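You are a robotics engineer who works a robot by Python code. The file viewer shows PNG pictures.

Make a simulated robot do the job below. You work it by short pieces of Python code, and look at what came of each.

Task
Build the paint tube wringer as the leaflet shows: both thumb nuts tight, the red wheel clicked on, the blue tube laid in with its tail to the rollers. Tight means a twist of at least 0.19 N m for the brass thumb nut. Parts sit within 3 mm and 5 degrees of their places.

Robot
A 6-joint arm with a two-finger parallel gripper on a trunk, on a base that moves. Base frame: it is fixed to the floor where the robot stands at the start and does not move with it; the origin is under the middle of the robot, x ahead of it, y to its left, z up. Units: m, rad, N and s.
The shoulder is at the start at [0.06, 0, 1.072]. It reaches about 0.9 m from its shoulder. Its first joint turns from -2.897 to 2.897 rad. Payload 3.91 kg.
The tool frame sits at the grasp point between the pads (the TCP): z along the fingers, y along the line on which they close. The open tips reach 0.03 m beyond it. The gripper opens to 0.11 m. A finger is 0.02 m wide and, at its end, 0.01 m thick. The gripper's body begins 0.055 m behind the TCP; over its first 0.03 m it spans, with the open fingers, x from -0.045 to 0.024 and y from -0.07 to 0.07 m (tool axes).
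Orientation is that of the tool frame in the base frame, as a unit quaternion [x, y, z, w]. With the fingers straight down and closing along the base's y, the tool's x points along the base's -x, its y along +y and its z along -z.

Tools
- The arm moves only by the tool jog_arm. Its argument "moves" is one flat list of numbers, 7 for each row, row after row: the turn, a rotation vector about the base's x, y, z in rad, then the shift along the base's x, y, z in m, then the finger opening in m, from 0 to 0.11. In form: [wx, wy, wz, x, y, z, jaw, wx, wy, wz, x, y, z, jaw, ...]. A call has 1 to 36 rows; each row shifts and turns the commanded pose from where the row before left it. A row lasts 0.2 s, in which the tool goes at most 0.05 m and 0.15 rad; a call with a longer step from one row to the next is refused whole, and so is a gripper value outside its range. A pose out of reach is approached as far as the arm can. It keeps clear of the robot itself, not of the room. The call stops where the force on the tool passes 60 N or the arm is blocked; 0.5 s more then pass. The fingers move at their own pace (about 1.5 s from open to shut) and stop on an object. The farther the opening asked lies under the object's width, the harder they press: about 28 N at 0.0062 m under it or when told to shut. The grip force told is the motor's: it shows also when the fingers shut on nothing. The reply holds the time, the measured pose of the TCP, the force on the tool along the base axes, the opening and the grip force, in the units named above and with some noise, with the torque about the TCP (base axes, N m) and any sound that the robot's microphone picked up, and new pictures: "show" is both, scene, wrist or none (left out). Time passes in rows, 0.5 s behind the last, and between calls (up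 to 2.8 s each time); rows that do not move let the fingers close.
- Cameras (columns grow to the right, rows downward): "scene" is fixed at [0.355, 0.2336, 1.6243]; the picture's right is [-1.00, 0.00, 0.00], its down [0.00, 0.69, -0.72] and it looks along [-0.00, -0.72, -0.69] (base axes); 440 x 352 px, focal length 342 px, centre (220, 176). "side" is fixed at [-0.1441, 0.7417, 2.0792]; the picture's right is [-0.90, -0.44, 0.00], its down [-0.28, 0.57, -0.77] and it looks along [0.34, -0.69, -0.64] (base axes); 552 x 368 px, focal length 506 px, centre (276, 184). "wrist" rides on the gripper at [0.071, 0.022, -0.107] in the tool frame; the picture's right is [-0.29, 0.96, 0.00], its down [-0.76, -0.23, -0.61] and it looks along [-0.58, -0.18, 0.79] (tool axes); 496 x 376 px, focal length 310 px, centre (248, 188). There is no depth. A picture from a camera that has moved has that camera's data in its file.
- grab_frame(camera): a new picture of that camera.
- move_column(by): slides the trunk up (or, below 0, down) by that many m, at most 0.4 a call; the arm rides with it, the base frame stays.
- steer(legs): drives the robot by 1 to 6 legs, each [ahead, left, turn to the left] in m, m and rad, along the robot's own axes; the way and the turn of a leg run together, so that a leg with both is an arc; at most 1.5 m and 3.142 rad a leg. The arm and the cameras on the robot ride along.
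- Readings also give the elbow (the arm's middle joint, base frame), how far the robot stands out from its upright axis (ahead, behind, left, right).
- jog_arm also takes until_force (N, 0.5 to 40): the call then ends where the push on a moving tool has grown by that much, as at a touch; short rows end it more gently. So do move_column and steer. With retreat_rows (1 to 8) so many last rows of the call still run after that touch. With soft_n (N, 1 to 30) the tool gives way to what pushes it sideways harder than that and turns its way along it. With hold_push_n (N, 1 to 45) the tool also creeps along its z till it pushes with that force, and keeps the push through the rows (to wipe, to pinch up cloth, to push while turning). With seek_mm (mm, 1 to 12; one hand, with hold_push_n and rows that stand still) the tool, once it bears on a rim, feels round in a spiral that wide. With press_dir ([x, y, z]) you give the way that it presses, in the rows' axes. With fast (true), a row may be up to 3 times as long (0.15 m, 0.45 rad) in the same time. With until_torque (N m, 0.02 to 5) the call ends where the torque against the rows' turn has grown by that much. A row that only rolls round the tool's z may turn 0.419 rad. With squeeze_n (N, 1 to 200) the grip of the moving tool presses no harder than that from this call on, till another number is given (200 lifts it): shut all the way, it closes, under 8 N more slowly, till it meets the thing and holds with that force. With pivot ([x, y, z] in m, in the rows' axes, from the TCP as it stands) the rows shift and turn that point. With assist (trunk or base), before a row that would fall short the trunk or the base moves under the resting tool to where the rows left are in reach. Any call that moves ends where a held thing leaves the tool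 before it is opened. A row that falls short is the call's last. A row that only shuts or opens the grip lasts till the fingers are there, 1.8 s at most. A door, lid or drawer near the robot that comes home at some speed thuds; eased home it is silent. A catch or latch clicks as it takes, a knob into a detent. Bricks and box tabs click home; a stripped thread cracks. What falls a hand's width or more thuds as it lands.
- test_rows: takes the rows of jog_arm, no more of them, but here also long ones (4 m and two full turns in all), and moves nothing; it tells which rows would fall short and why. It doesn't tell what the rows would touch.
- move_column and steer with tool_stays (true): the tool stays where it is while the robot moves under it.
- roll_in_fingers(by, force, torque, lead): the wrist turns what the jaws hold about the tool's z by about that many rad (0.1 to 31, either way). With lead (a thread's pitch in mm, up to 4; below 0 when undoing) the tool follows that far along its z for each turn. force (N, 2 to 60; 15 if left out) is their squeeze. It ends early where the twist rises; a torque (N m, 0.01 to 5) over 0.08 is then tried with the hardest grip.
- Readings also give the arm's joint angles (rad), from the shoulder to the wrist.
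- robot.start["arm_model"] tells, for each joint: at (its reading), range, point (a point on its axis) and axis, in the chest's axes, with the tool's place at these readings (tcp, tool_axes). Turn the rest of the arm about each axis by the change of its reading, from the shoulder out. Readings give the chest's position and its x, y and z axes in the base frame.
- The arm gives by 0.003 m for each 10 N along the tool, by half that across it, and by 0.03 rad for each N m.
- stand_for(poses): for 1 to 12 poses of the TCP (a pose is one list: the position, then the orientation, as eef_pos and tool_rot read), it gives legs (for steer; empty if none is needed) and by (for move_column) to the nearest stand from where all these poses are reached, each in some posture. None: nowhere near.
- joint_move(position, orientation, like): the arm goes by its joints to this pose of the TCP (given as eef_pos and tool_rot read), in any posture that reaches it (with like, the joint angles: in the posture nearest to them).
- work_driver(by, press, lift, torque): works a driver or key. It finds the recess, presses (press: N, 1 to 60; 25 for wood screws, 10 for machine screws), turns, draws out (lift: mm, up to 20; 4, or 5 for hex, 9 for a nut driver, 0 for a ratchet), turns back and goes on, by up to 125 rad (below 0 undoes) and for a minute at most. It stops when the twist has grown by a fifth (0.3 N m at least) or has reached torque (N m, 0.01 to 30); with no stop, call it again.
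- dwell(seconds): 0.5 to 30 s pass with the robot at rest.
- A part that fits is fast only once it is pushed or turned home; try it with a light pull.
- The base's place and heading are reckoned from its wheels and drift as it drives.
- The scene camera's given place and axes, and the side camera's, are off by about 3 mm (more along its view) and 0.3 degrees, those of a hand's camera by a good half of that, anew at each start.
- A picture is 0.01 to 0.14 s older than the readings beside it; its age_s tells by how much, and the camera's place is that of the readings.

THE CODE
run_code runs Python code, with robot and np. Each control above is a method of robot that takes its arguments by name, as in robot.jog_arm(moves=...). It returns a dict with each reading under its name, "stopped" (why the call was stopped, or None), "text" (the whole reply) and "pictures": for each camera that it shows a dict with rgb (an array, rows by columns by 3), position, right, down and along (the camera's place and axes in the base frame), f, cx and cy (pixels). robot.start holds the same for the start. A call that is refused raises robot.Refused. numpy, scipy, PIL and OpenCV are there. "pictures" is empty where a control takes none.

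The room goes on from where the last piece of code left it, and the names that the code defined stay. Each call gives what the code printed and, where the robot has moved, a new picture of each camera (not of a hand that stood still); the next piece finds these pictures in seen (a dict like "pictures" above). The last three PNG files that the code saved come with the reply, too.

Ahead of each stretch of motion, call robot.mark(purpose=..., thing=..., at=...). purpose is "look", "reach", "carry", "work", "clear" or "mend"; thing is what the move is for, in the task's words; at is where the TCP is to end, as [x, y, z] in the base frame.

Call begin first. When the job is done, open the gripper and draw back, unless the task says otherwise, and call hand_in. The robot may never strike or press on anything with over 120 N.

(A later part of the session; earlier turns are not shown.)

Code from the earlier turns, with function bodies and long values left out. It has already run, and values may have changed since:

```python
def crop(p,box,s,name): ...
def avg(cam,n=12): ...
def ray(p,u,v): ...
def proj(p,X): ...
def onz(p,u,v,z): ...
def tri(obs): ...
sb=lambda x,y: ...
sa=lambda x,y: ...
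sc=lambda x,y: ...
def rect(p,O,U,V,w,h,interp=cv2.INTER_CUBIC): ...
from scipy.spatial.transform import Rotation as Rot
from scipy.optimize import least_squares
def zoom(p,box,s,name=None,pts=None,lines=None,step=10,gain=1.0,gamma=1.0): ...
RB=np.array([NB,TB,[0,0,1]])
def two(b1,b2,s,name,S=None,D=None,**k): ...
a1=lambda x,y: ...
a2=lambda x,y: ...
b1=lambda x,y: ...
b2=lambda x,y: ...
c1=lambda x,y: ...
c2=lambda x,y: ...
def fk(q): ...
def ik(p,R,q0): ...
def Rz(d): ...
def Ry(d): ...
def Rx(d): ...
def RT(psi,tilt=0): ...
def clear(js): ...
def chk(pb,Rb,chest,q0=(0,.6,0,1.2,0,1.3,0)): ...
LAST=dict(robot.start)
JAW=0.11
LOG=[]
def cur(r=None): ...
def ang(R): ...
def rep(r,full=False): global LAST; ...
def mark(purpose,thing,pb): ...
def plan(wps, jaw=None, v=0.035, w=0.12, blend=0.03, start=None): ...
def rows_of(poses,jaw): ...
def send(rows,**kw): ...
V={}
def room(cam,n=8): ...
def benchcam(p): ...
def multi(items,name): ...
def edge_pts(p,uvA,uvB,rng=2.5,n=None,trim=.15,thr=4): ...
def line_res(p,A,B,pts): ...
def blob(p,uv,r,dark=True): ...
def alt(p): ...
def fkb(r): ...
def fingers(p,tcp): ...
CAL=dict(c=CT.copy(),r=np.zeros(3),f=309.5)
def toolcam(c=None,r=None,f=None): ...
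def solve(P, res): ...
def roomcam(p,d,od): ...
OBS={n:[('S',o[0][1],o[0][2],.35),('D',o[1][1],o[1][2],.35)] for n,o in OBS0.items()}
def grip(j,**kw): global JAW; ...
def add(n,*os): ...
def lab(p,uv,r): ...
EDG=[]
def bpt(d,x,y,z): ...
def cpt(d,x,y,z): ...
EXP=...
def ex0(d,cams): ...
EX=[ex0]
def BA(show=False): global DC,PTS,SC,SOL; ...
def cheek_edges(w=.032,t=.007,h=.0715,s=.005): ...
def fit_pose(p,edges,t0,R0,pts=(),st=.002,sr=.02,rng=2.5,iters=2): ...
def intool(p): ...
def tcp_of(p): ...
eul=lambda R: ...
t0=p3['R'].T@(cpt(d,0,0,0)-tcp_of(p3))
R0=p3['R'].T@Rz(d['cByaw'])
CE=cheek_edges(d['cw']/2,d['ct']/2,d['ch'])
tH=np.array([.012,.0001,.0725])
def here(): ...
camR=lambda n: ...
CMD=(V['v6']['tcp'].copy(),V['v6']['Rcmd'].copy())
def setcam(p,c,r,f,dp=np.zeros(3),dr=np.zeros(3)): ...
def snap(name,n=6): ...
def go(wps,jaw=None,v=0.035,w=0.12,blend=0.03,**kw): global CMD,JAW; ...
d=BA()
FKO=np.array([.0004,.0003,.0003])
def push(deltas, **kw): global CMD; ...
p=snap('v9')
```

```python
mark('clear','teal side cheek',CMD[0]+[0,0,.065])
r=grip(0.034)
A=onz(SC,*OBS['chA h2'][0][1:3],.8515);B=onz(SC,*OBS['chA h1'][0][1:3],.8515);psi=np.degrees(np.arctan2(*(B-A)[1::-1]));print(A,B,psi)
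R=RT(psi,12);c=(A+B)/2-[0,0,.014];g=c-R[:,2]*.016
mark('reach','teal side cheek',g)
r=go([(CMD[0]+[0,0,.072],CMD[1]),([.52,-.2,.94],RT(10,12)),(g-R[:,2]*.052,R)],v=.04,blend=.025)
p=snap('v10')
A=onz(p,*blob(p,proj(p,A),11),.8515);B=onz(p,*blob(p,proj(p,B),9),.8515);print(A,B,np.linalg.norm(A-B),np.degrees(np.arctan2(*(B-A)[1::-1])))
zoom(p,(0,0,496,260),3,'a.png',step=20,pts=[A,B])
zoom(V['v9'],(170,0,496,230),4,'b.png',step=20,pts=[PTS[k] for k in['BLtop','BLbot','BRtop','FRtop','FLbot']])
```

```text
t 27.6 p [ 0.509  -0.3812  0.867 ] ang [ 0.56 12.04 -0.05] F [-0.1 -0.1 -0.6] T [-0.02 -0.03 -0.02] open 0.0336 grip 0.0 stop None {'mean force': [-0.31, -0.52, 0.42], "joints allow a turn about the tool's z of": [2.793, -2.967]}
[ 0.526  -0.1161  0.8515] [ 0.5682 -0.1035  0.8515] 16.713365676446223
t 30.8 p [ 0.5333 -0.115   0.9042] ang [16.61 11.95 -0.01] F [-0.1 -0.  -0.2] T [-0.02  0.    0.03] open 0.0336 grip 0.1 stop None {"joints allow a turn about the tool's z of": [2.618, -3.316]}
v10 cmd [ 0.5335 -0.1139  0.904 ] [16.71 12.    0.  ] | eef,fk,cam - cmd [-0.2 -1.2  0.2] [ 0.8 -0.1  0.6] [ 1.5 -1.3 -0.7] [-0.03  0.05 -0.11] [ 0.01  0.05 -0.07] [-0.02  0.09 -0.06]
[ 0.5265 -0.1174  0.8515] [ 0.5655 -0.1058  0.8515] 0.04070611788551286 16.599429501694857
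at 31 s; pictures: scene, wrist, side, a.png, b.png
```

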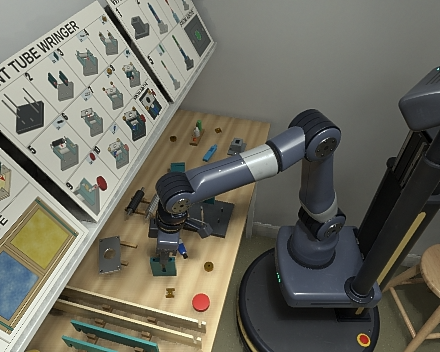

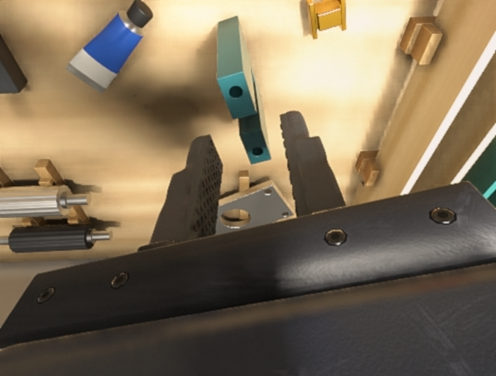

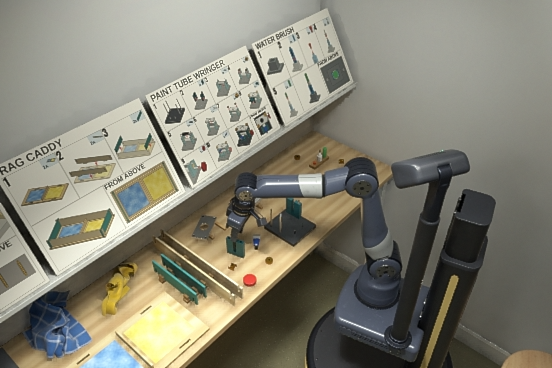

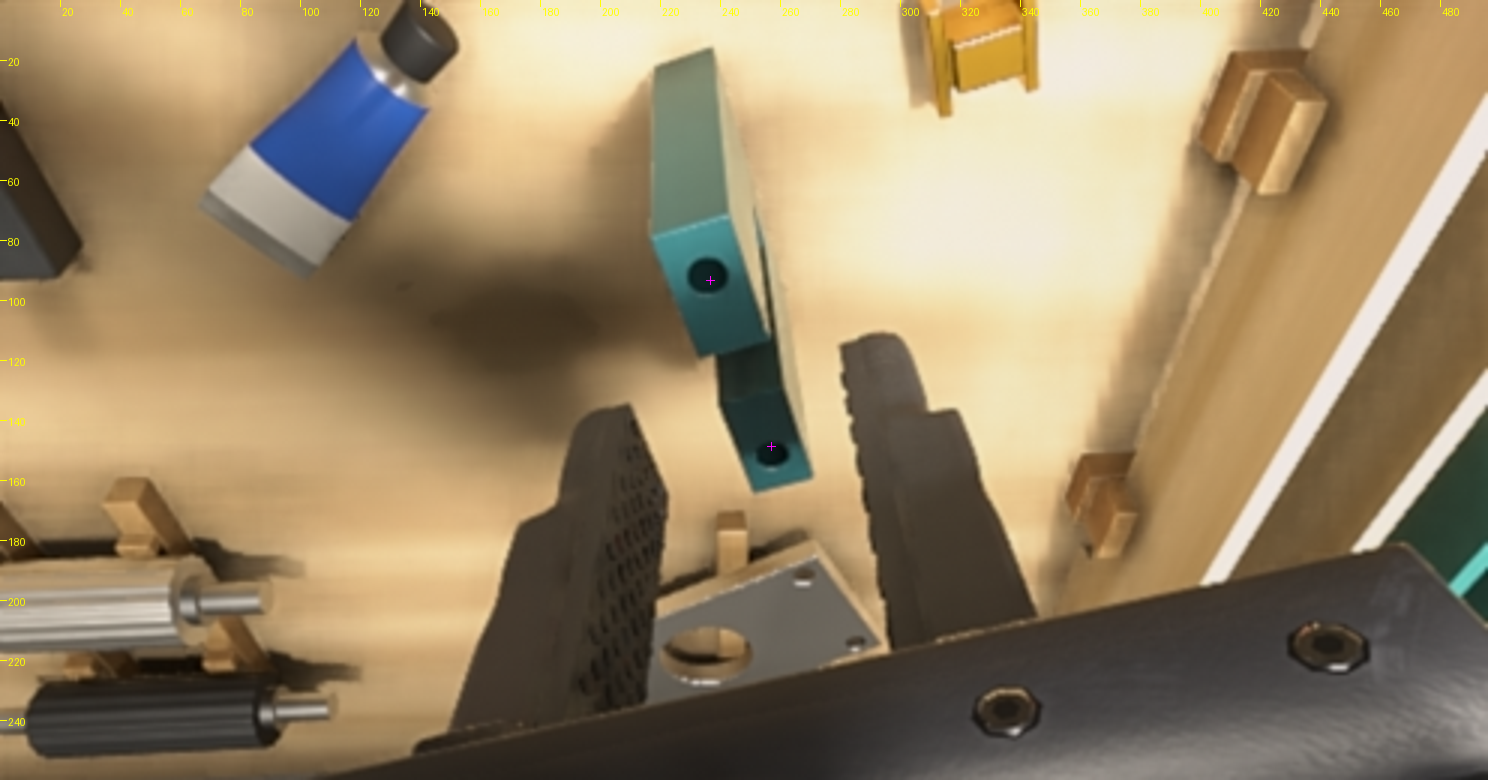

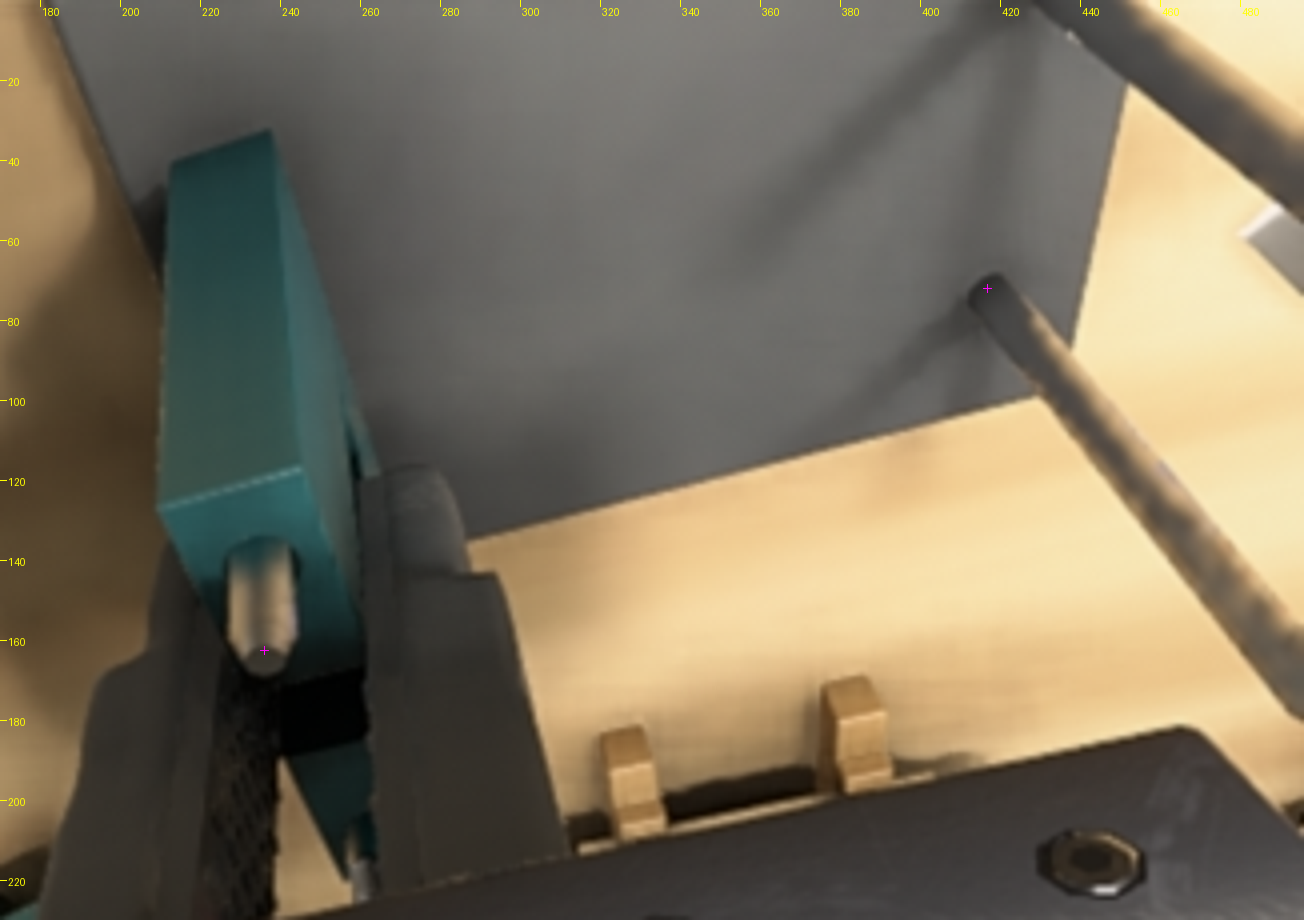

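```python
def circ(p,X,rad,n=(0,0,1),rng=2.,arc=None,show=False,fixr=False,iters=3):
    # fit a circle (centre X, radius rad, normal n) to radial edges; returns centre pixel, centre, radius
    n=np.array(n,float);e1=np.cross(n,[0,1,0]) if abs(n[1])<.9 else np.cross(n,[0,0,1]);e1/=np.linalg.norm(e1);e2=np.cross(n,e1);X=np.array(X,float)
    for it in range(iters):
        Q=[]
        for a in np.linspace(0,2*np.pi,36,endpoint=False):
            dv=e1*np.cos(a)+e2*np.sin(a);tv=np.cross(n,dv);c=proj(p,X+rad*dv);t=proj(p,X+rad*dv+1e-4*tv)-c;t/=np.linalg.norm(t)
            if arc is not None and not arc(c-proj(p,X)): continue
            for uv in edge_pts(p,c-t,c+t,rng=rng,n=1,trim=.5):
                dd=ray(p,*uv);Y=p['position']+dd*((X-p['position'])@n)/(dd@n)-X;Q.append([Y@e1,Y@e2])
        Q=np.array(Q)*1e3
        s=least_squares(lambda x:np.linalg.norm(Q-x[:2],axis=1)-(rad*1e3 if fixr else x[2]),[0,0,rad*1e3],loss='cauchy',f_scale=.15)
        X=X+(e1*s.x[0]+e2*s.x[1])/1e3;rad=s.x[2]/1e3
    if show: print('circ',proj(p,X),X,round(rad*1e3,2),len(Q),np.median(abs(s.fun)).round(2))
    return proj(p,X),X,rad
p=V['v10']
hA=circ(p,onz(p,235.7,92,.8515),.0034,show=True);hB=circ(p,onz(p,257.3,151,.8515),.0034,show=True)
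for n,k in [('v2','chB h1'),('v2','chB h2'),('v3','chB h1'),('v3','chB h2')]:
    uv=circ(V[n],PTS[k],.0034,show=True)[0]
    print([o for o in OBS[k] if o[0]==n]);OBS[k]=[o if o[0]!=n else (n,*uv,.25) for o in OBS[k]]
multi([(p,(205,5,285,175),6,dict(gamma=.8)),(p,(290,0,360,50),10,{})],'a.png')
multi([(p,(0,150,130,260),6,dict(gamma=.8)),(p,(205,160,305,245),7,{})],'b.png')
```

```text
circ [235.9081  91.9555] [ 0.5256 -0.1178  0.8515] 3.44 36 0.03
circ [257.5076 151.5772] [ 0.5676 -0.1056  0.8515] 3.31 36 0.06
circ [234.0806  86.7514] [ 0.4451 -0.502   0.8513] 3.43 36 0.04
[('v2', np.float64(234.00917538719133), np.float64(86.61645876935957), 0.2)]
circ [256.8529 149.0163] [ 0.4777 -0.5316  0.8513] 3.2 36 0.08
[('v2', np.float64(256.91605079104744), np.float64(149.0303578810766), 0.2)]
circ [234.3764 141.4326] [ 0.4452 -0.5021  0.8513] 3.54 36 0.03
[('v3', np.float64(234.20646896887143), np.float64(141.2031691654779), 0.3)]
circ [262.336  207.1738] [ 0.4777 -0.5318  0.8513] 3.29 36 0.05
[('v3', np.float64(262.3377818853524), np.float64(207.0955620521053), 0.3)]
at 31 s; pictures: a.png, b.png
```

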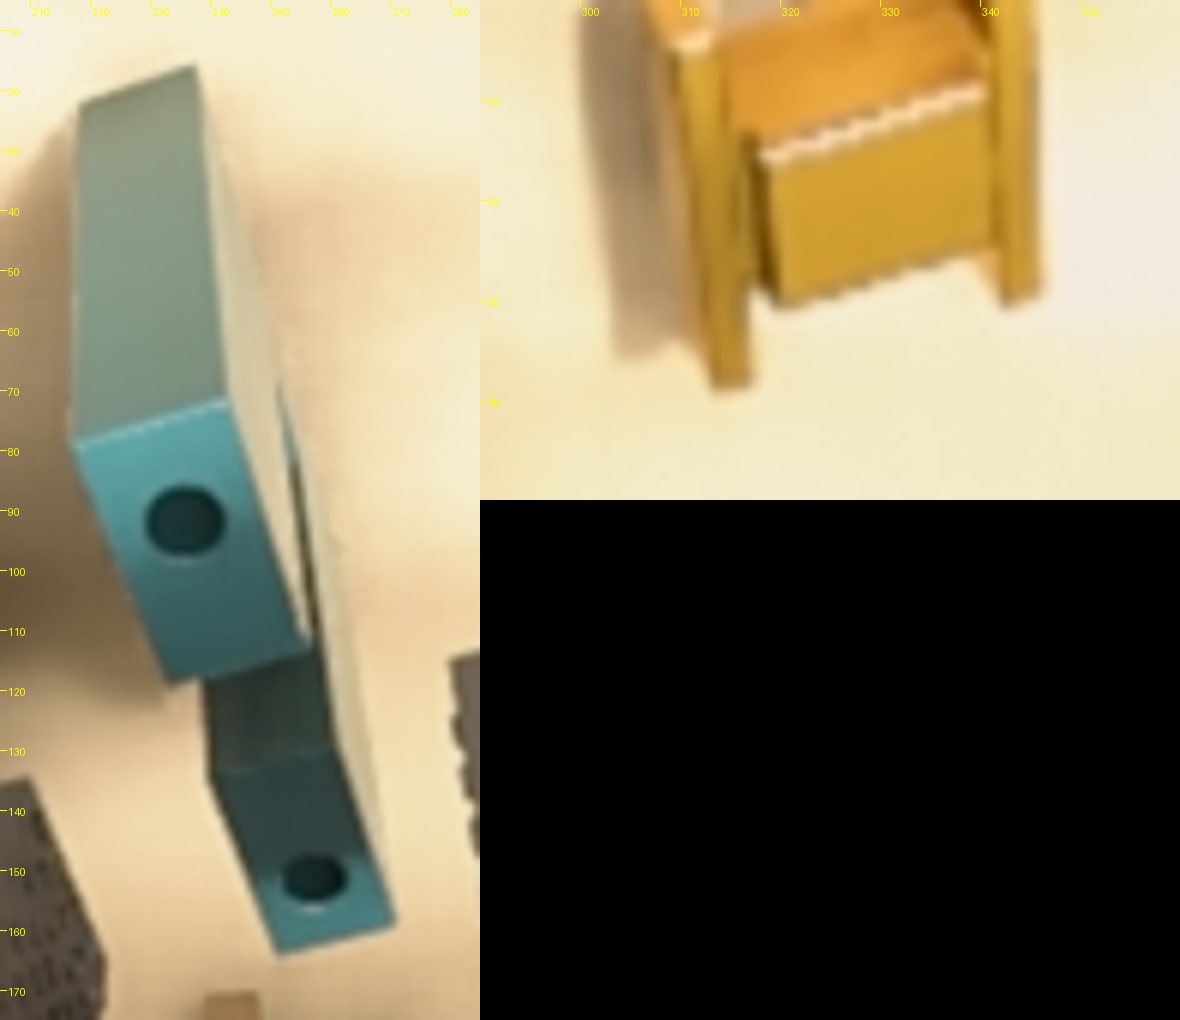

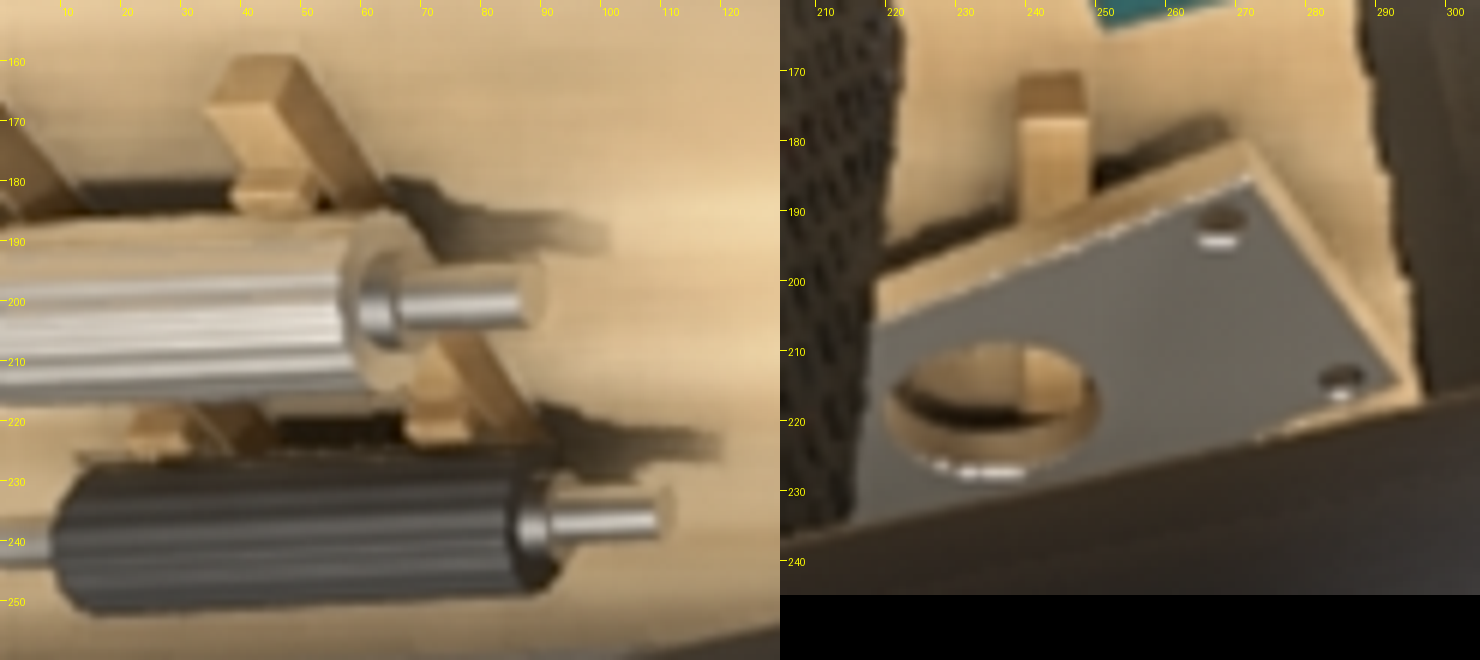

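```python
A,B=hA[1],hB[1];psi=np.degrees(np.arctan2(*(B-A)[1::-1]))
R=RT(psi,12);c=(A+B)/2-[0,0,.014];g=c-R[:,2]*.016;print(psi,g)
mark('reach','teal side cheek',g)
r=go([(g,R)],v=0.02)
snap('v11')
r=grip(0.0)
snap('v12')
mark('carry','teal side cheek',[.5097,-.2802,.868])
r=go([(g+[-.004,0,.03],R),([.52,-.17,.96],RT(8,12)),([.5097,-.245,.967],RT(.2,12))],v=0.03)
p=snap('v13')
zoom(p,(0,0,300,200),5,'a.png',step=20,pts=[PTS[k] for k in['BLtop','BLbot','BRtop','FRtop','FLtop']])
```

```text
16.28521672092235 [ 0.5434 -0.1126  0.8532]
t 32.3 p [ 0.5432 -0.1149  0.8535] ang [16.61 11.95 -0.01] F [ 1.2 -0.9 -0.4] T [ 0.    0.03 -0.02] open 0.0336 grip 0.0 stop None {"joints allow a turn about the tool's z of": [2.618, -3.316]}
v11 cmd [ 0.5434 -0.1126  0.8532] [16.29 12.    0.  ] | eef,fk,cam - cmd [-0.2 -2.3  0.3] [ 0.7 -0.6 -1.1] [ 0.4 -2.8 -0.3] [-0.03  0.05  0.32] [-0.05  0.12  0.4 ] [-0.08  0.06  0.38]
t 33.0 p [ 0.5441 -0.1134  0.853 ] ang [16.26 11.95  0.03] F [-0.  -0.3 -0.6] T [ 0.    0.02 -0.01] open 0.0136 grip 27.6 stop None {'mean force': [-0.46, -0.07, 0.01], "joints allow a turn about the tool's z of": [2.618, -3.316]}
v12 cmd [ 0.5434 -0.1126  0.8532] [16.29 12.    0.  ] | eef,fk,cam - cmd [ 0.7 -0.8 -0.2] [-0.1  0.1 -0.5] [ 1.1 -1.2 -0.1] [ 0.01  0.06 -0.02] [-0.07  0.18 -0.15] [-0.1   0.08 -0.16]
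t 35.4 p [ 0.5119 -0.2466  0.9686] ang [ 0.23 12.06 -0.25] F [ 0.8  0.9 -0.8] T [ 0.   -0.04 -0.03] open 0.0136 grip 28.2 stop None {"joints allow a turn about the tool's z of": [2.443, -3.316]}
v13 cmd [ 0.5097 -0.245   0.967 ] [ 0.2 12.   0. ] | eef,fk,cam - cmd [ 2.2 -1.6  1.6] [ 1.2 -0.8  0.4] [ 0.4 -2.9 -0.8] [-0.24 -0.06 -0.02] [-0.14  0.01 -0.14] [-0.18  0.   -0.09]
at 35 s; pictures: scene, wrist, side, a.png
```

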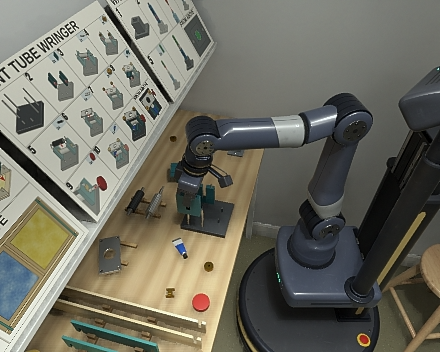

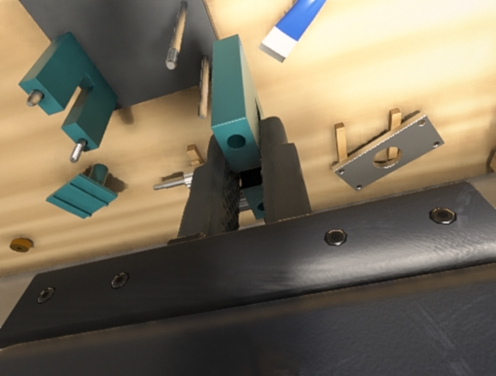

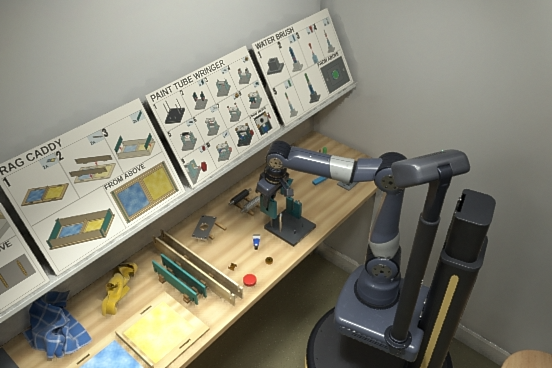

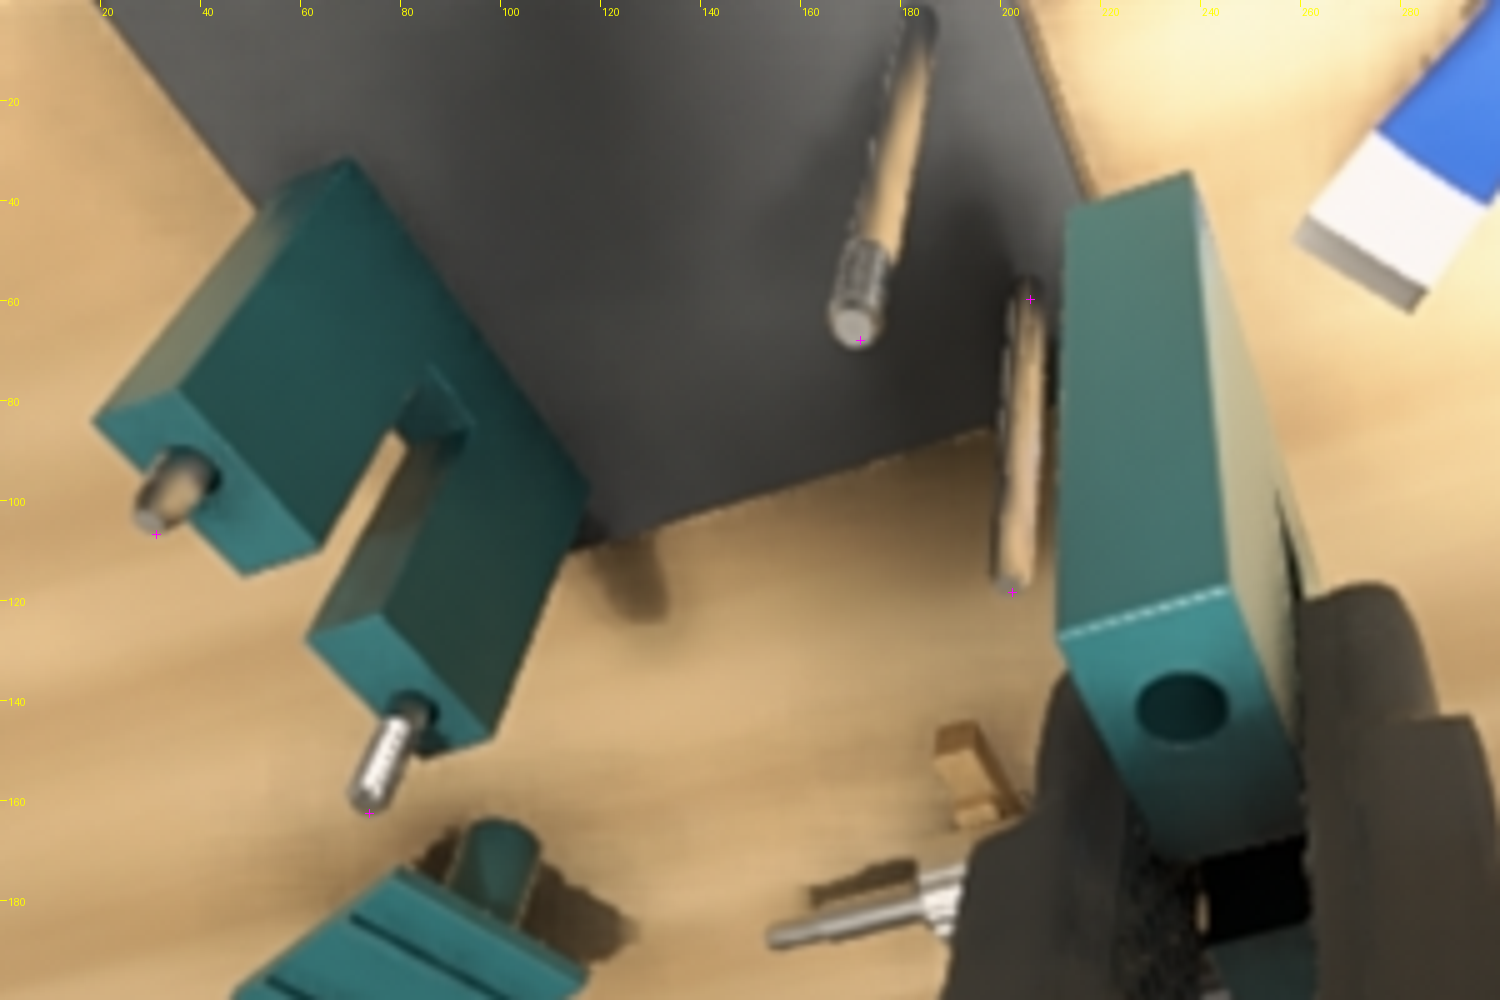

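```python
def best_pose(r,Rcam):
    f,Rf,_=fkb(r)
    return f-FKO,Rot.from_matrix([Rf,Rcam,cur(r)[1]]).mean([1,1,.6]).as_matrix()
for n,p in V.items():
    r=[x for x in LOG if np.linalg.norm(cur(x)[0]-p['tcp_read'])<1e-7][-1];p['log']=r
    p['cmd']=(p['tcp'],p['Rcmd']);p['tcp'],p['Rcmd']=best_pose(r,camR(n))
def snap(name,n=6):
    q=benchcam(avg('wrist',n));V[name]=q
    q['tcp_read'],q['Rread']=cur();q['opening']=LAST['opening'];q['pos_given']=q['position'];q['cmd']=CMD;q['log']=LOG[-1]
    q['Rc_given']=np.array([q['right'],q['down'],q['along']]).T
    q['tcp'],q['Rcmd']=best_pose(LAST,camR(name))
    q.update(setcam(q,CAL['c'],CAL['r'],CAL['f']))
    print(name,'cmd',CMD[0],ang(CMD[1]),'| actual',q['tcp'],ang(q['R']))
    return q
add('FLtop',('v13',170.5,65.5,.3));add('BLtop',('v13',202.2,116.8,.5));add('FRtop',('v13',29.8,104.2,.4),('v9',236.2,165,.4));add('BRtop',('v13',73.6,160.6,.5))
add('BLbot',('v9',417.2,73.3,.6));add('FLbot',('v13',183.7,4.3,.7));add('stR',('v13',153.5,187.2,.7))
p=V['v13']
EDG.append(('v13','B',edge_pts(p,(133,105),(196,85.5),trim=.03,n=6)));EDG.append(('v13','R',edge_pts(p,(20,2),(50,41),trim=.03,n=4)))
p=V['v9']
EDG.append(('v9','B',edge_pts(p,(290,134.3),(427,99.3),trim=.03,n=8)));EDG.append(('v9','R',edge_pts(p,(181,2),(202,50),trim=.03,n=4)))
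add('chA h2',('v10',*hA[0],.25),('v11',*circ(V['v11'],hA[1],.0034,rng=3,show=True)[0],.25));add('chA h1',('v10',*hB[0],.25),('v11',*circ(V['v11'],hB[1],.0034,rng=3,show=True)[0],.25))
add('chA b2',('v10',237.8,15.3,.4));add('chA b3',('v10',218,22.3,.4))
add('pl3',('v10',267.7,192,.5));add('pl4',('v10',285.3,214.7,.5));
EXP.update(cA=([.5466,-.1117],.1),cAyaw=(16.,10))
def ex1(d,cams):
    f=lambda *x:np.array([*d['cA'],d['tz']])+Rz(d['cAyaw'])@x
    w,t,h=d['cw']/2,d['ct']/2,d['ch']
    return [(d['XchA '+n]-f(*x))/.00007 for n,x in [('h2',(-d['dx']/2,0,h)),('h1',(d['dx']/2,0,h)),('b2',(-w,t,0)),('b3',(-w,-t,0))]]
EX.append(ex1)
zoom(V['v11'],(200,20,290,130),6,'a.png');zoom(V['v13'],(320,95,460,205),9,'b.png')
```

```text
circ [237.683  141.2964] [ 0.5252 -0.1172  0.8515] 3.5 36 0.02
circ [264.8388 206.4559] [ 0.5673 -0.1052  0.8515] 3.35 36 0.06
at 35 s; pictures: a.png, b.png
```

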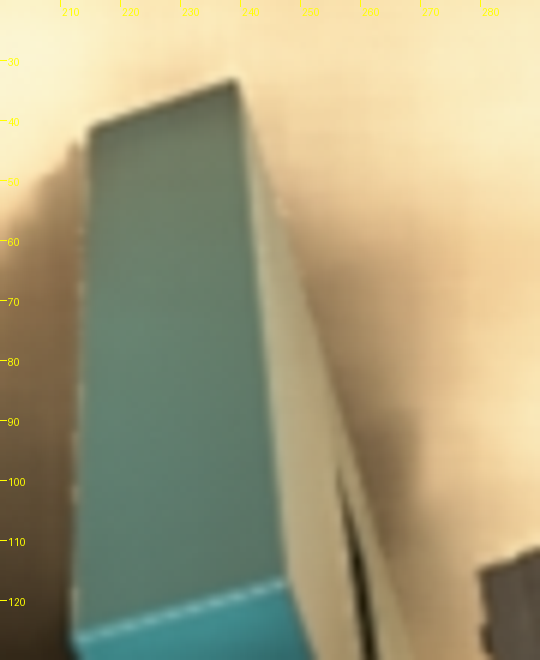

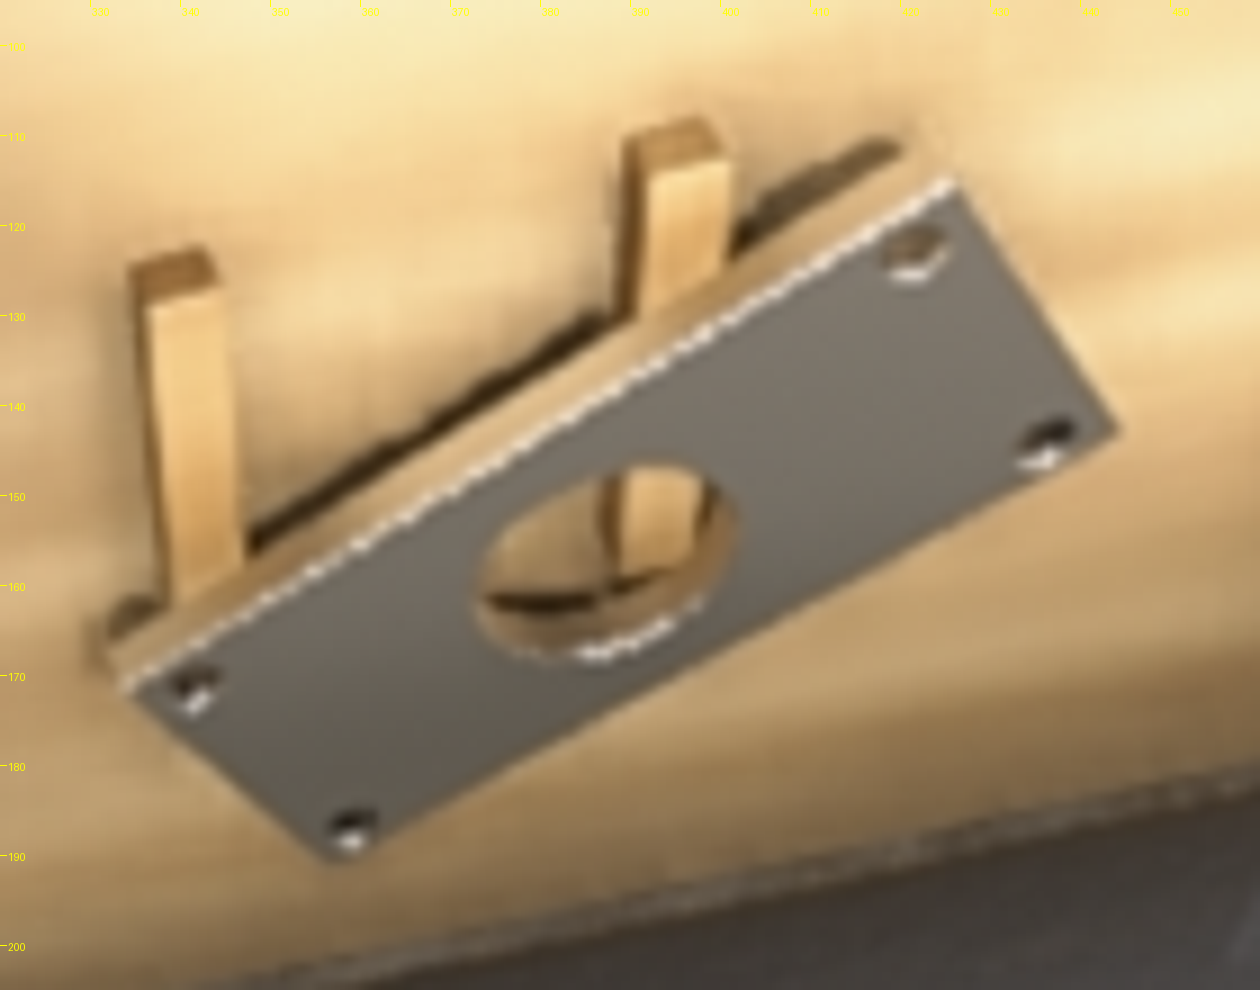

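```python
add('chA b2',('v11',239.5,33,.4));add('chA b3',('v11',214.8,41.3,.4))
add('pl3',('v13',421.5,123,.4));add('pl4',('v13',436.3,144.2,.4));add('pl2',('v13',341.7,171.3,.4));add('pl1',('v13',359.2,187,.4))
add('plc',('v13',387.5,157.6,.7),('v10',235.2,218.6,.7))
EXP.update(pc=([.716,-.122,.795],.1),pyaw=(29.,10))
def ex2(d,cams):
    f=lambda *x:d['pc']+Rz(d['pyaw'])@x
    return [(d['X'+n]-f(sx*d['dx']/2,sy*d['dy']/2,0))/.0001 for n,sx,sy in[('pl1',1,-1),('pl2',-1,-1),('pl3',-1,1),('pl4',1,1),('plc',0,0)]]
EX.append(ex2)
d=BA()
for k in['FRtop','BRtop','FLtop','BLtop']:print(k,PTS[k])
CE=cheek_edges(d['cw']/2,d['ct']/2,d['ch']);hx=(-d['dx']/2,0,d['ch'])
for vg,cc,yy,ns in [('v3',d['cB'],d['cByaw'],['v3','v6','v9']),('v11',d['cA'],d['cAyaw'],['v11','v12','v13'])]:
    p3=V[vg];t0=p3['R'].T@(np.array([*cc,d['tz']])-tcp_of(p3));R0=p3['R'].T@Rz(yy);print(vg,t0,eul(RT(0,12)@R0))
    for n in ns:
        q=intool(V[n])
        tt,RH=fit_pose(q,CE,t0,R0,pts=[] if n=='v9' else [(hx,circ(q,t0+R0@hx,.0034,n=R0[:,2],rng=3)[0])],st=[.001,.001,.0001],sr=.01,rng=3)
        print('  ',n,tt,eul(RT(0,12)@RH),'world',tcp_of(V[n])+V[n]['R']@tt,eul(V[n]['R']@RH))
```

```text
rms 0.51 n 710
c [ 0.0732  0.0217 -0.1076] [0.0005 0.0002 0.0011]
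r [-0.0022 -0.0029 -0.002 ] [0.0016 0.0013 0.001 ]
f 308.9852 0.7557
S [ 0.0004 -0.0004 -0.0052 -0.0037  0.004   0.0015] [0.0034 0.0033 0.0028 0.0026 0.0029 0.0035]
D [-0.0005  0.0008 -0.0003  0.0009  0.0003 -0.0003] [0.0035 0.0033 0.0033 0.0021 0.0024 0.0032]
od [-0.0009  0.0108  0.0025] [0.0045 0.0038 0.0037]
fw 0.0097 0.0001
fd 0.0008 0.0002
fz 0.0298 0.0009
b0 [ 0.5122 -0.3317] [0.0005 0.0002]
bz 0.794 0.0011
byaw -0.0572 0.1019
dx 0.044 0.0002
dy 0.1001 0.0002
hs 0.0854 0.0004
hl 0.0942 0.0004
eR 0.0648 0.0002
eB 0.0444 0.0002
cB [ 0.4613 -0.517 ] [0.0004 0.0004]
tz 0.7799 0.0012
cByaw -42.1451 0.1408
cw 0.0632 0.0003
ct 0.0135 0.0001
ch 0.071 0.0005
cA [ 0.5469 -0.1122] [0.0006 0.0003]
cAyaw 16.355 0.2038
pc [ 0.7145 -0.1226  0.7975] [0.001  0.0004 0.0013]
pyaw 28.4776 0.2712
v1 [-0.0001 -0.     -0.0001  0.0001 -0.0003 -0.0004] 
v10 [-0.0003  0.     -0.0004 -0.0002  0.0004  0.0002] 
v11 [ 0.0002 -0.0001  0.0008  0.0002  0.0001 -0.0001] 
v13 [ 0.0002  0.0003  0.0002 -0.0002 -0.0009  0.0003] 
v2 [ 0.0001 -0.0003 -0.0001 -0.0007  0.0008  0.0003] 
v3 [-0.      0.0002 -0.     -0.0001 -0.0006  0.0002] 
v5 [-0.0001  0.      0.      0.0007  0.0005  0.0001] 
v6 [ 0.     -0.     -0.      0.0005  0.0012 -0.0006] 
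v9 [-0.0001 -0.0001 -0.0001 -0.001  -0.0008 -0.0002] 
XchB t3 [ 0.4334 -0.5008  0.8509] [0.0004 0.0004 0.001 ] [('v1', [1.0, 0.1]), ('v2', [-0.1, 0.4]), ('v3', [-0.3, -0.3])]
FRtop [ 0.4902 -0.3817  0.8794]
BRtop [ 0.5341 -0.3818  0.8882]
FLtop [ 0.4902 -0.2816  0.8882]
BLtop [ 0.5342 -0.2816  0.8794]
v3 [ 0.0125 -0.0004  0.0714] [-0.21  0.05  0.04]
rms 1.19 n 104
rms 0.63 n 108
edge res [0.03, 0.11, -0.06, 0.14, 0.71, -0.61, -0.1, 0.02] sd [0.0001 0.0001 0.0001] [0.0842 0.0851 0.1126]
   v3 [ 0.0127 -0.0004  0.0714] [-0.28  0.4   0.12] world [ 0.4612 -0.5168  0.7799] [-42.21   0.35   0.07]
rms 0.93 n 110
rms 0.74 n 112
edge res [0.03, 0.11, -0.05, 0.01, 0.56, -0.48, -0.13, 0.02] sd [0.0001 0.0001 0.0001] [0.0819 0.0977 0.1124]
   v6 [0.0125 0.0002 0.0714] [0.02 0.32 0.23] world [ 0.5131 -0.3811  0.8909] [-0.23  0.48  0.45]
rms 1.14 n 107
rms 0.75 n 106
edge res [0.09, 0.49, -0.3, 0.03, 0.01, -0.26, -0.13, 0.07] sd [0.0001 0.0001 0.0001] [0.0869 0.0853 0.1137]
   v9 [0.0125 0.0001 0.0714] [ 0.18 -0.07  0.07] world [ 0.512  -0.3815  0.7958] [ 0.75 -0.16 -0.02]
v11 [0.0117 0.0006 0.0718] [-0.3  -0.09  0.02]
rms 1.06 n 110
rms 0.55 n 109
edge res [0.05, 0.43, -0.22, -0.13, 0.18, -0.24, -0.08, 0.05] sd [0.0001 0.0001 0.0001] [0.0811 0.0851 0.1178]
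   v11 [0.0117 0.0006 0.0718] [-0.38 -0.33 -0.01] world [ 0.5469 -0.1122  0.78  ] [16.28 -0.24 -0.03]
rms 0.86 n 109
rms 0.63 n 109
edge res [0.05, 0.33, -0.19, -0.12, 0.41, -0.35, -0.04, -0.01] sd [0.0001 0.0001 0.0001] [0.0817 0.0847 0.121 ]
   v12 [0.0115 0.     0.0718] [ 0.08 -0.45 -0.17] world [ 0.5463 -0.1118  0.7798] [16.24 -0.32 -0.2 ]
rms 0.91 n 109
rms 0.57 n 107
edge res [0.08, 0.36, -0.1, -0.12, 0.15, -0.34, -0.16, 0.15] sd [0.0001 0.0001 0.0001] [0.0816 0.0851 0.1157]
   v13 [ 0.0116 -0.      0.0718] [ 0.09 -0.38 -0.23] world [ 0.5144 -0.2461  0.8947] [ 0.22 -0.44 -0.42]
at 35 s; pictures: none, as the robot has not moved
```

```python
tH=np.array([.0116,0,.0718])
r=go([([.5087,-.2813,.9635],RT(0.05,12))],v=0.015)
p=snap('v14')
def refine(p,obs):
    def res(x):
        c=setcam(p,CAL['c'],CAL['r'],CAL['f'],x['v'][:3],x['v'][3:]);return [(proj(c,X)-uv)/.4 for X,uv in obs]
    x,_=solve(dict(v=(np.zeros(6),[.0004]*3+[.001]*3)),res);p.update(setcam(p,CAL['c'],CAL['r'],CAL['f'],x['v'][:3],x['v'][3:]));print('corr',x['v'])
print('bottom',tcp_of(p)+p['R']@tH)
zoom(p,(40,0,280,180),6,'a.png',pts=[PTS[k] for k in['BLtop','BLbot','BRtop','FRtop','FLtop','FLbot']])
```

```text
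t 36.9 p [ 0.5098 -0.2812  0.9632] ang [ 0.22 12.05 -0.13] F [ 0.1  0.  -1.3] T [ 0.03 -0.   -0.04] open 0.0136 grip 27.3 stop None {"joints allow a turn about the tool's z of": [2.618, -3.316]}
v14 cmd [ 0.5087 -0.2813  0.9635] [ 0.05 12.    0.  ] | actual [ 0.5088 -0.2814  0.9628] [ 0.24 12.01 -0.16]
bottom [ 0.5124 -0.2815  0.8901]
at 37 s; pictures: scene, wrist, side, a.png
```

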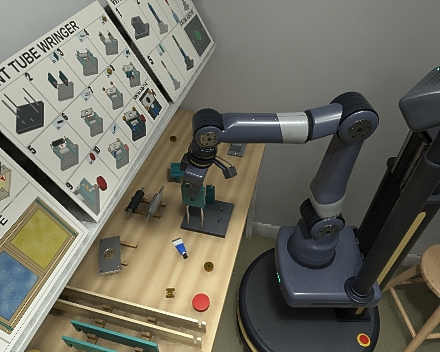

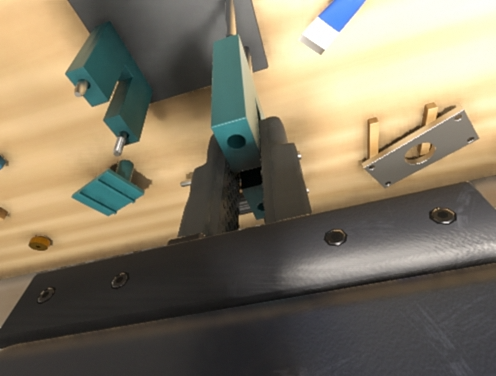

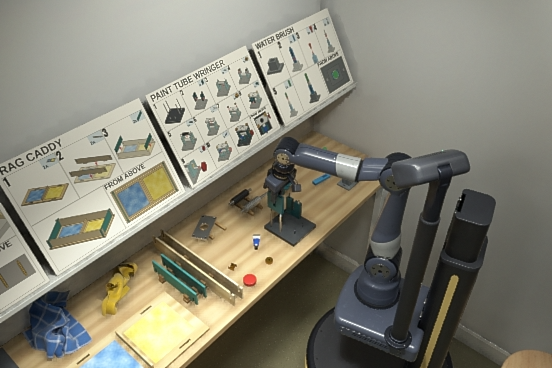

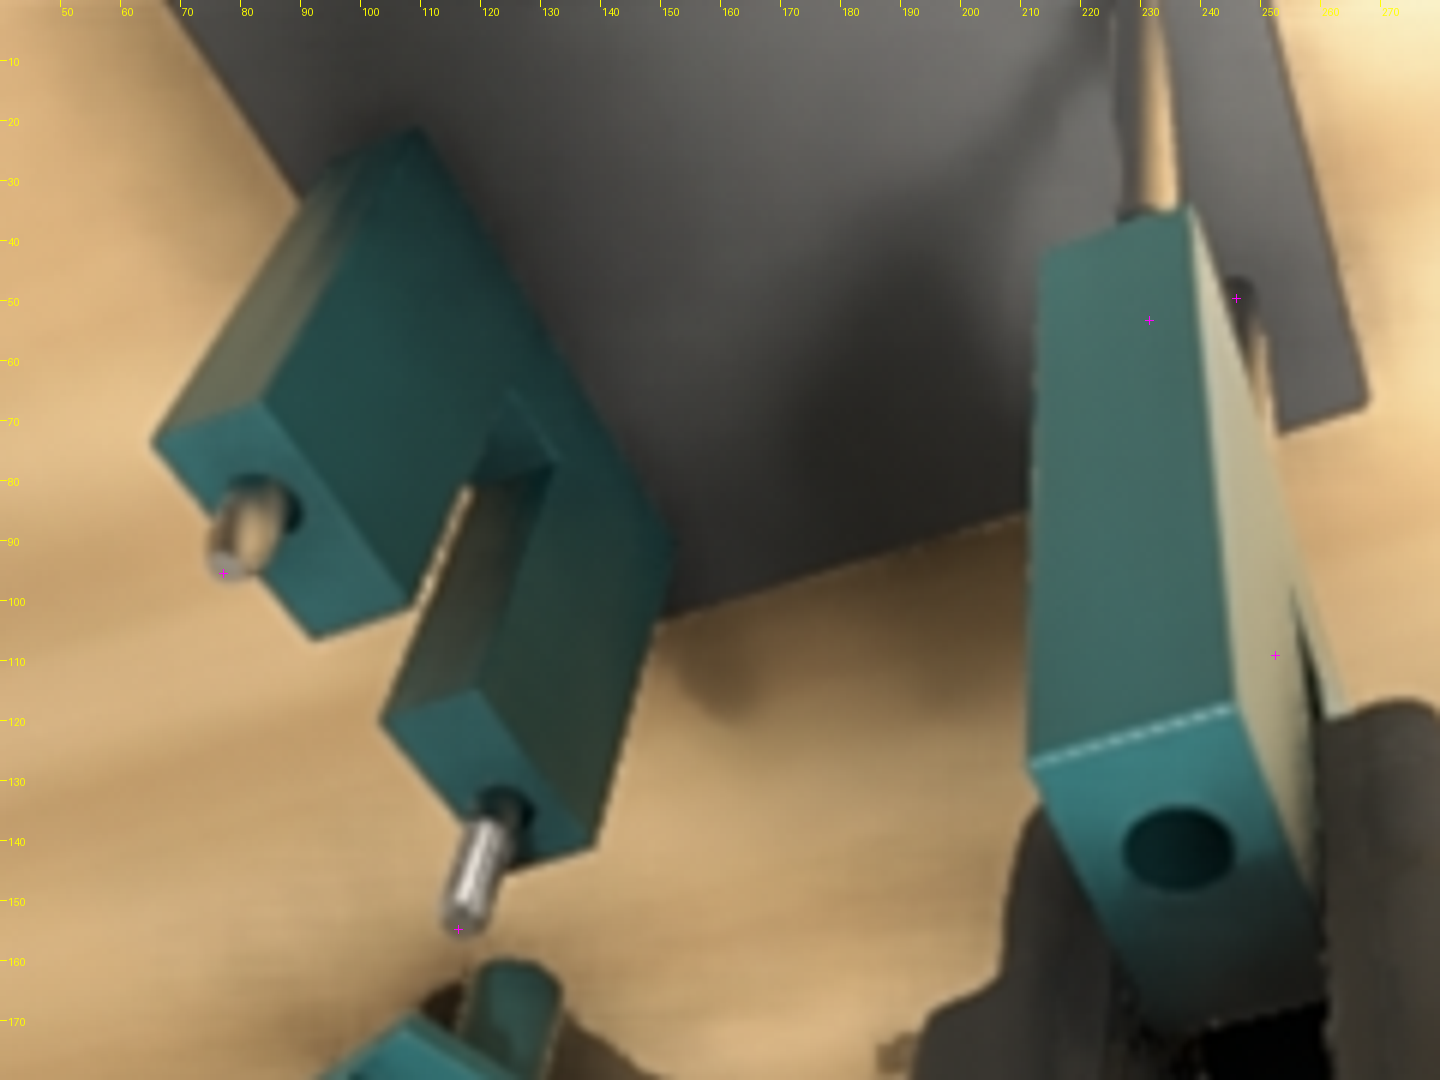

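```python
r=push([[-.0001,0,-.002]]+[[0,0,-.002]]*9+[[0,0,-.005]]*14+[[0,0,-.0015]]*6,until_force=8)
p=snap('v15');print('bottom',p['tcp']+p['R']@tH)
```

```text
t 39.7 p [ 0.5079 -0.2819  0.9476] ang [ 0.09 12.03 -0.  ] F [-0.6  0.3 -1.6] T [ 0.1   0.09 -0.04] open 0.0136 grip 27.9 stop stopped in row 12: the force on the tool changed by as much as was asked; the commanded pose now lies on the row's line, as far along as the tool got {"joints allow a turn about the tool's z of": [2.618, -3.316], 'stopped in row 12': "the force on the tool changed by as much as was asked; the commanded pose now lies on the row's line, as far along as the tool got"}
wanted [ 0.5086 -0.2813  0.8645] fk [ 0.5087 -0.2824  0.9468]
v15 cmd [ 0.5086 -0.2813  0.9468] [ 0.05 12.    0.  ] | actual [ 0.5087 -0.2824  0.9468] [ 0.15 11.93 -0.02]
bottom [ 0.5122 -0.2824  0.8742]
at 40 s; pictures: scene, wrist, side
```

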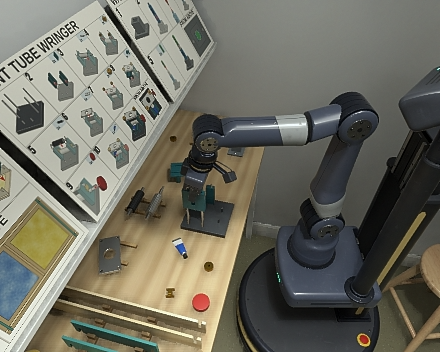

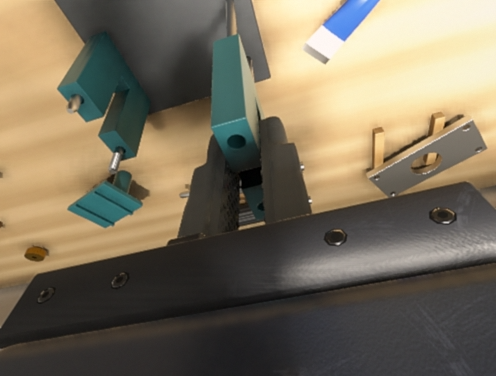

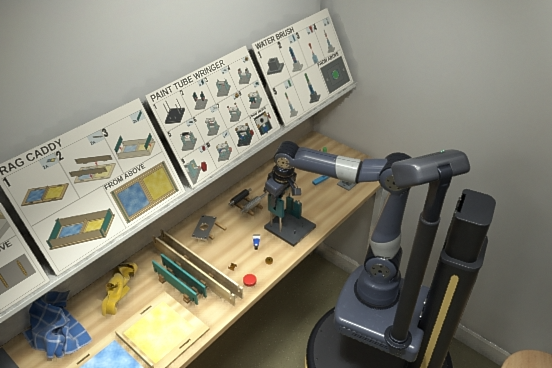

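```python
print([ (x['joint angles'],x['chest position']) for x in LOG[-2:]])
r=push([[0,.0004,-.0002,-.1]]*2+[[0,.0001,-.001,-.05]]*2+[[0,0,-.002]]+[[0,-.00005,-.005,.02]]*13+[[0,0,-.0015]]*9,until_force=8)
p=snap('v16');print('bottom',p['tcp']+p['R']@tH)
```

```text
[([-0.12, 0.105, 0.0, 1.386, -0.077, 1.456, 0.368], [-0.0207, -0.43, 0.8018]), ([-0.115, 0.105, 0.0, 1.433, -0.073, 1.408, 0.37], [-0.0208, -0.4299, 0.8017])]
t 41.4 p [ 0.509  -0.2808  0.9474] ang [ 0.12 11.95 -0.25] F [-0.5  0.3 -1.8] T [0.01 0.05 0.01] open 0.0136 grip 27.6 stop stopped in row 6: the force on the tool changed by as much as was asked; the commanded pose now lies on the row's line, as far along as the tool got {"joints allow a turn about the tool's z of": [2.618, -3.316], 'stopped in row 6': "the force on the tool changed by as much as was asked; the commanded pose now lies on the row's line, as far along as the tool got"}
wanted [ 0.5086 -0.2809  0.8639] fk [ 0.5087 -0.2817  0.9465]
v16 cmd [ 0.5086 -0.2813  0.9468] [ 0.05 12.    0.  ] | actual [ 0.5087 -0.2817  0.9465] [ 0.18 11.97 -0.18]
bottom [ 0.5122 -0.2819  0.8739]
at 41 s; pictures: scene, wrist, side
```

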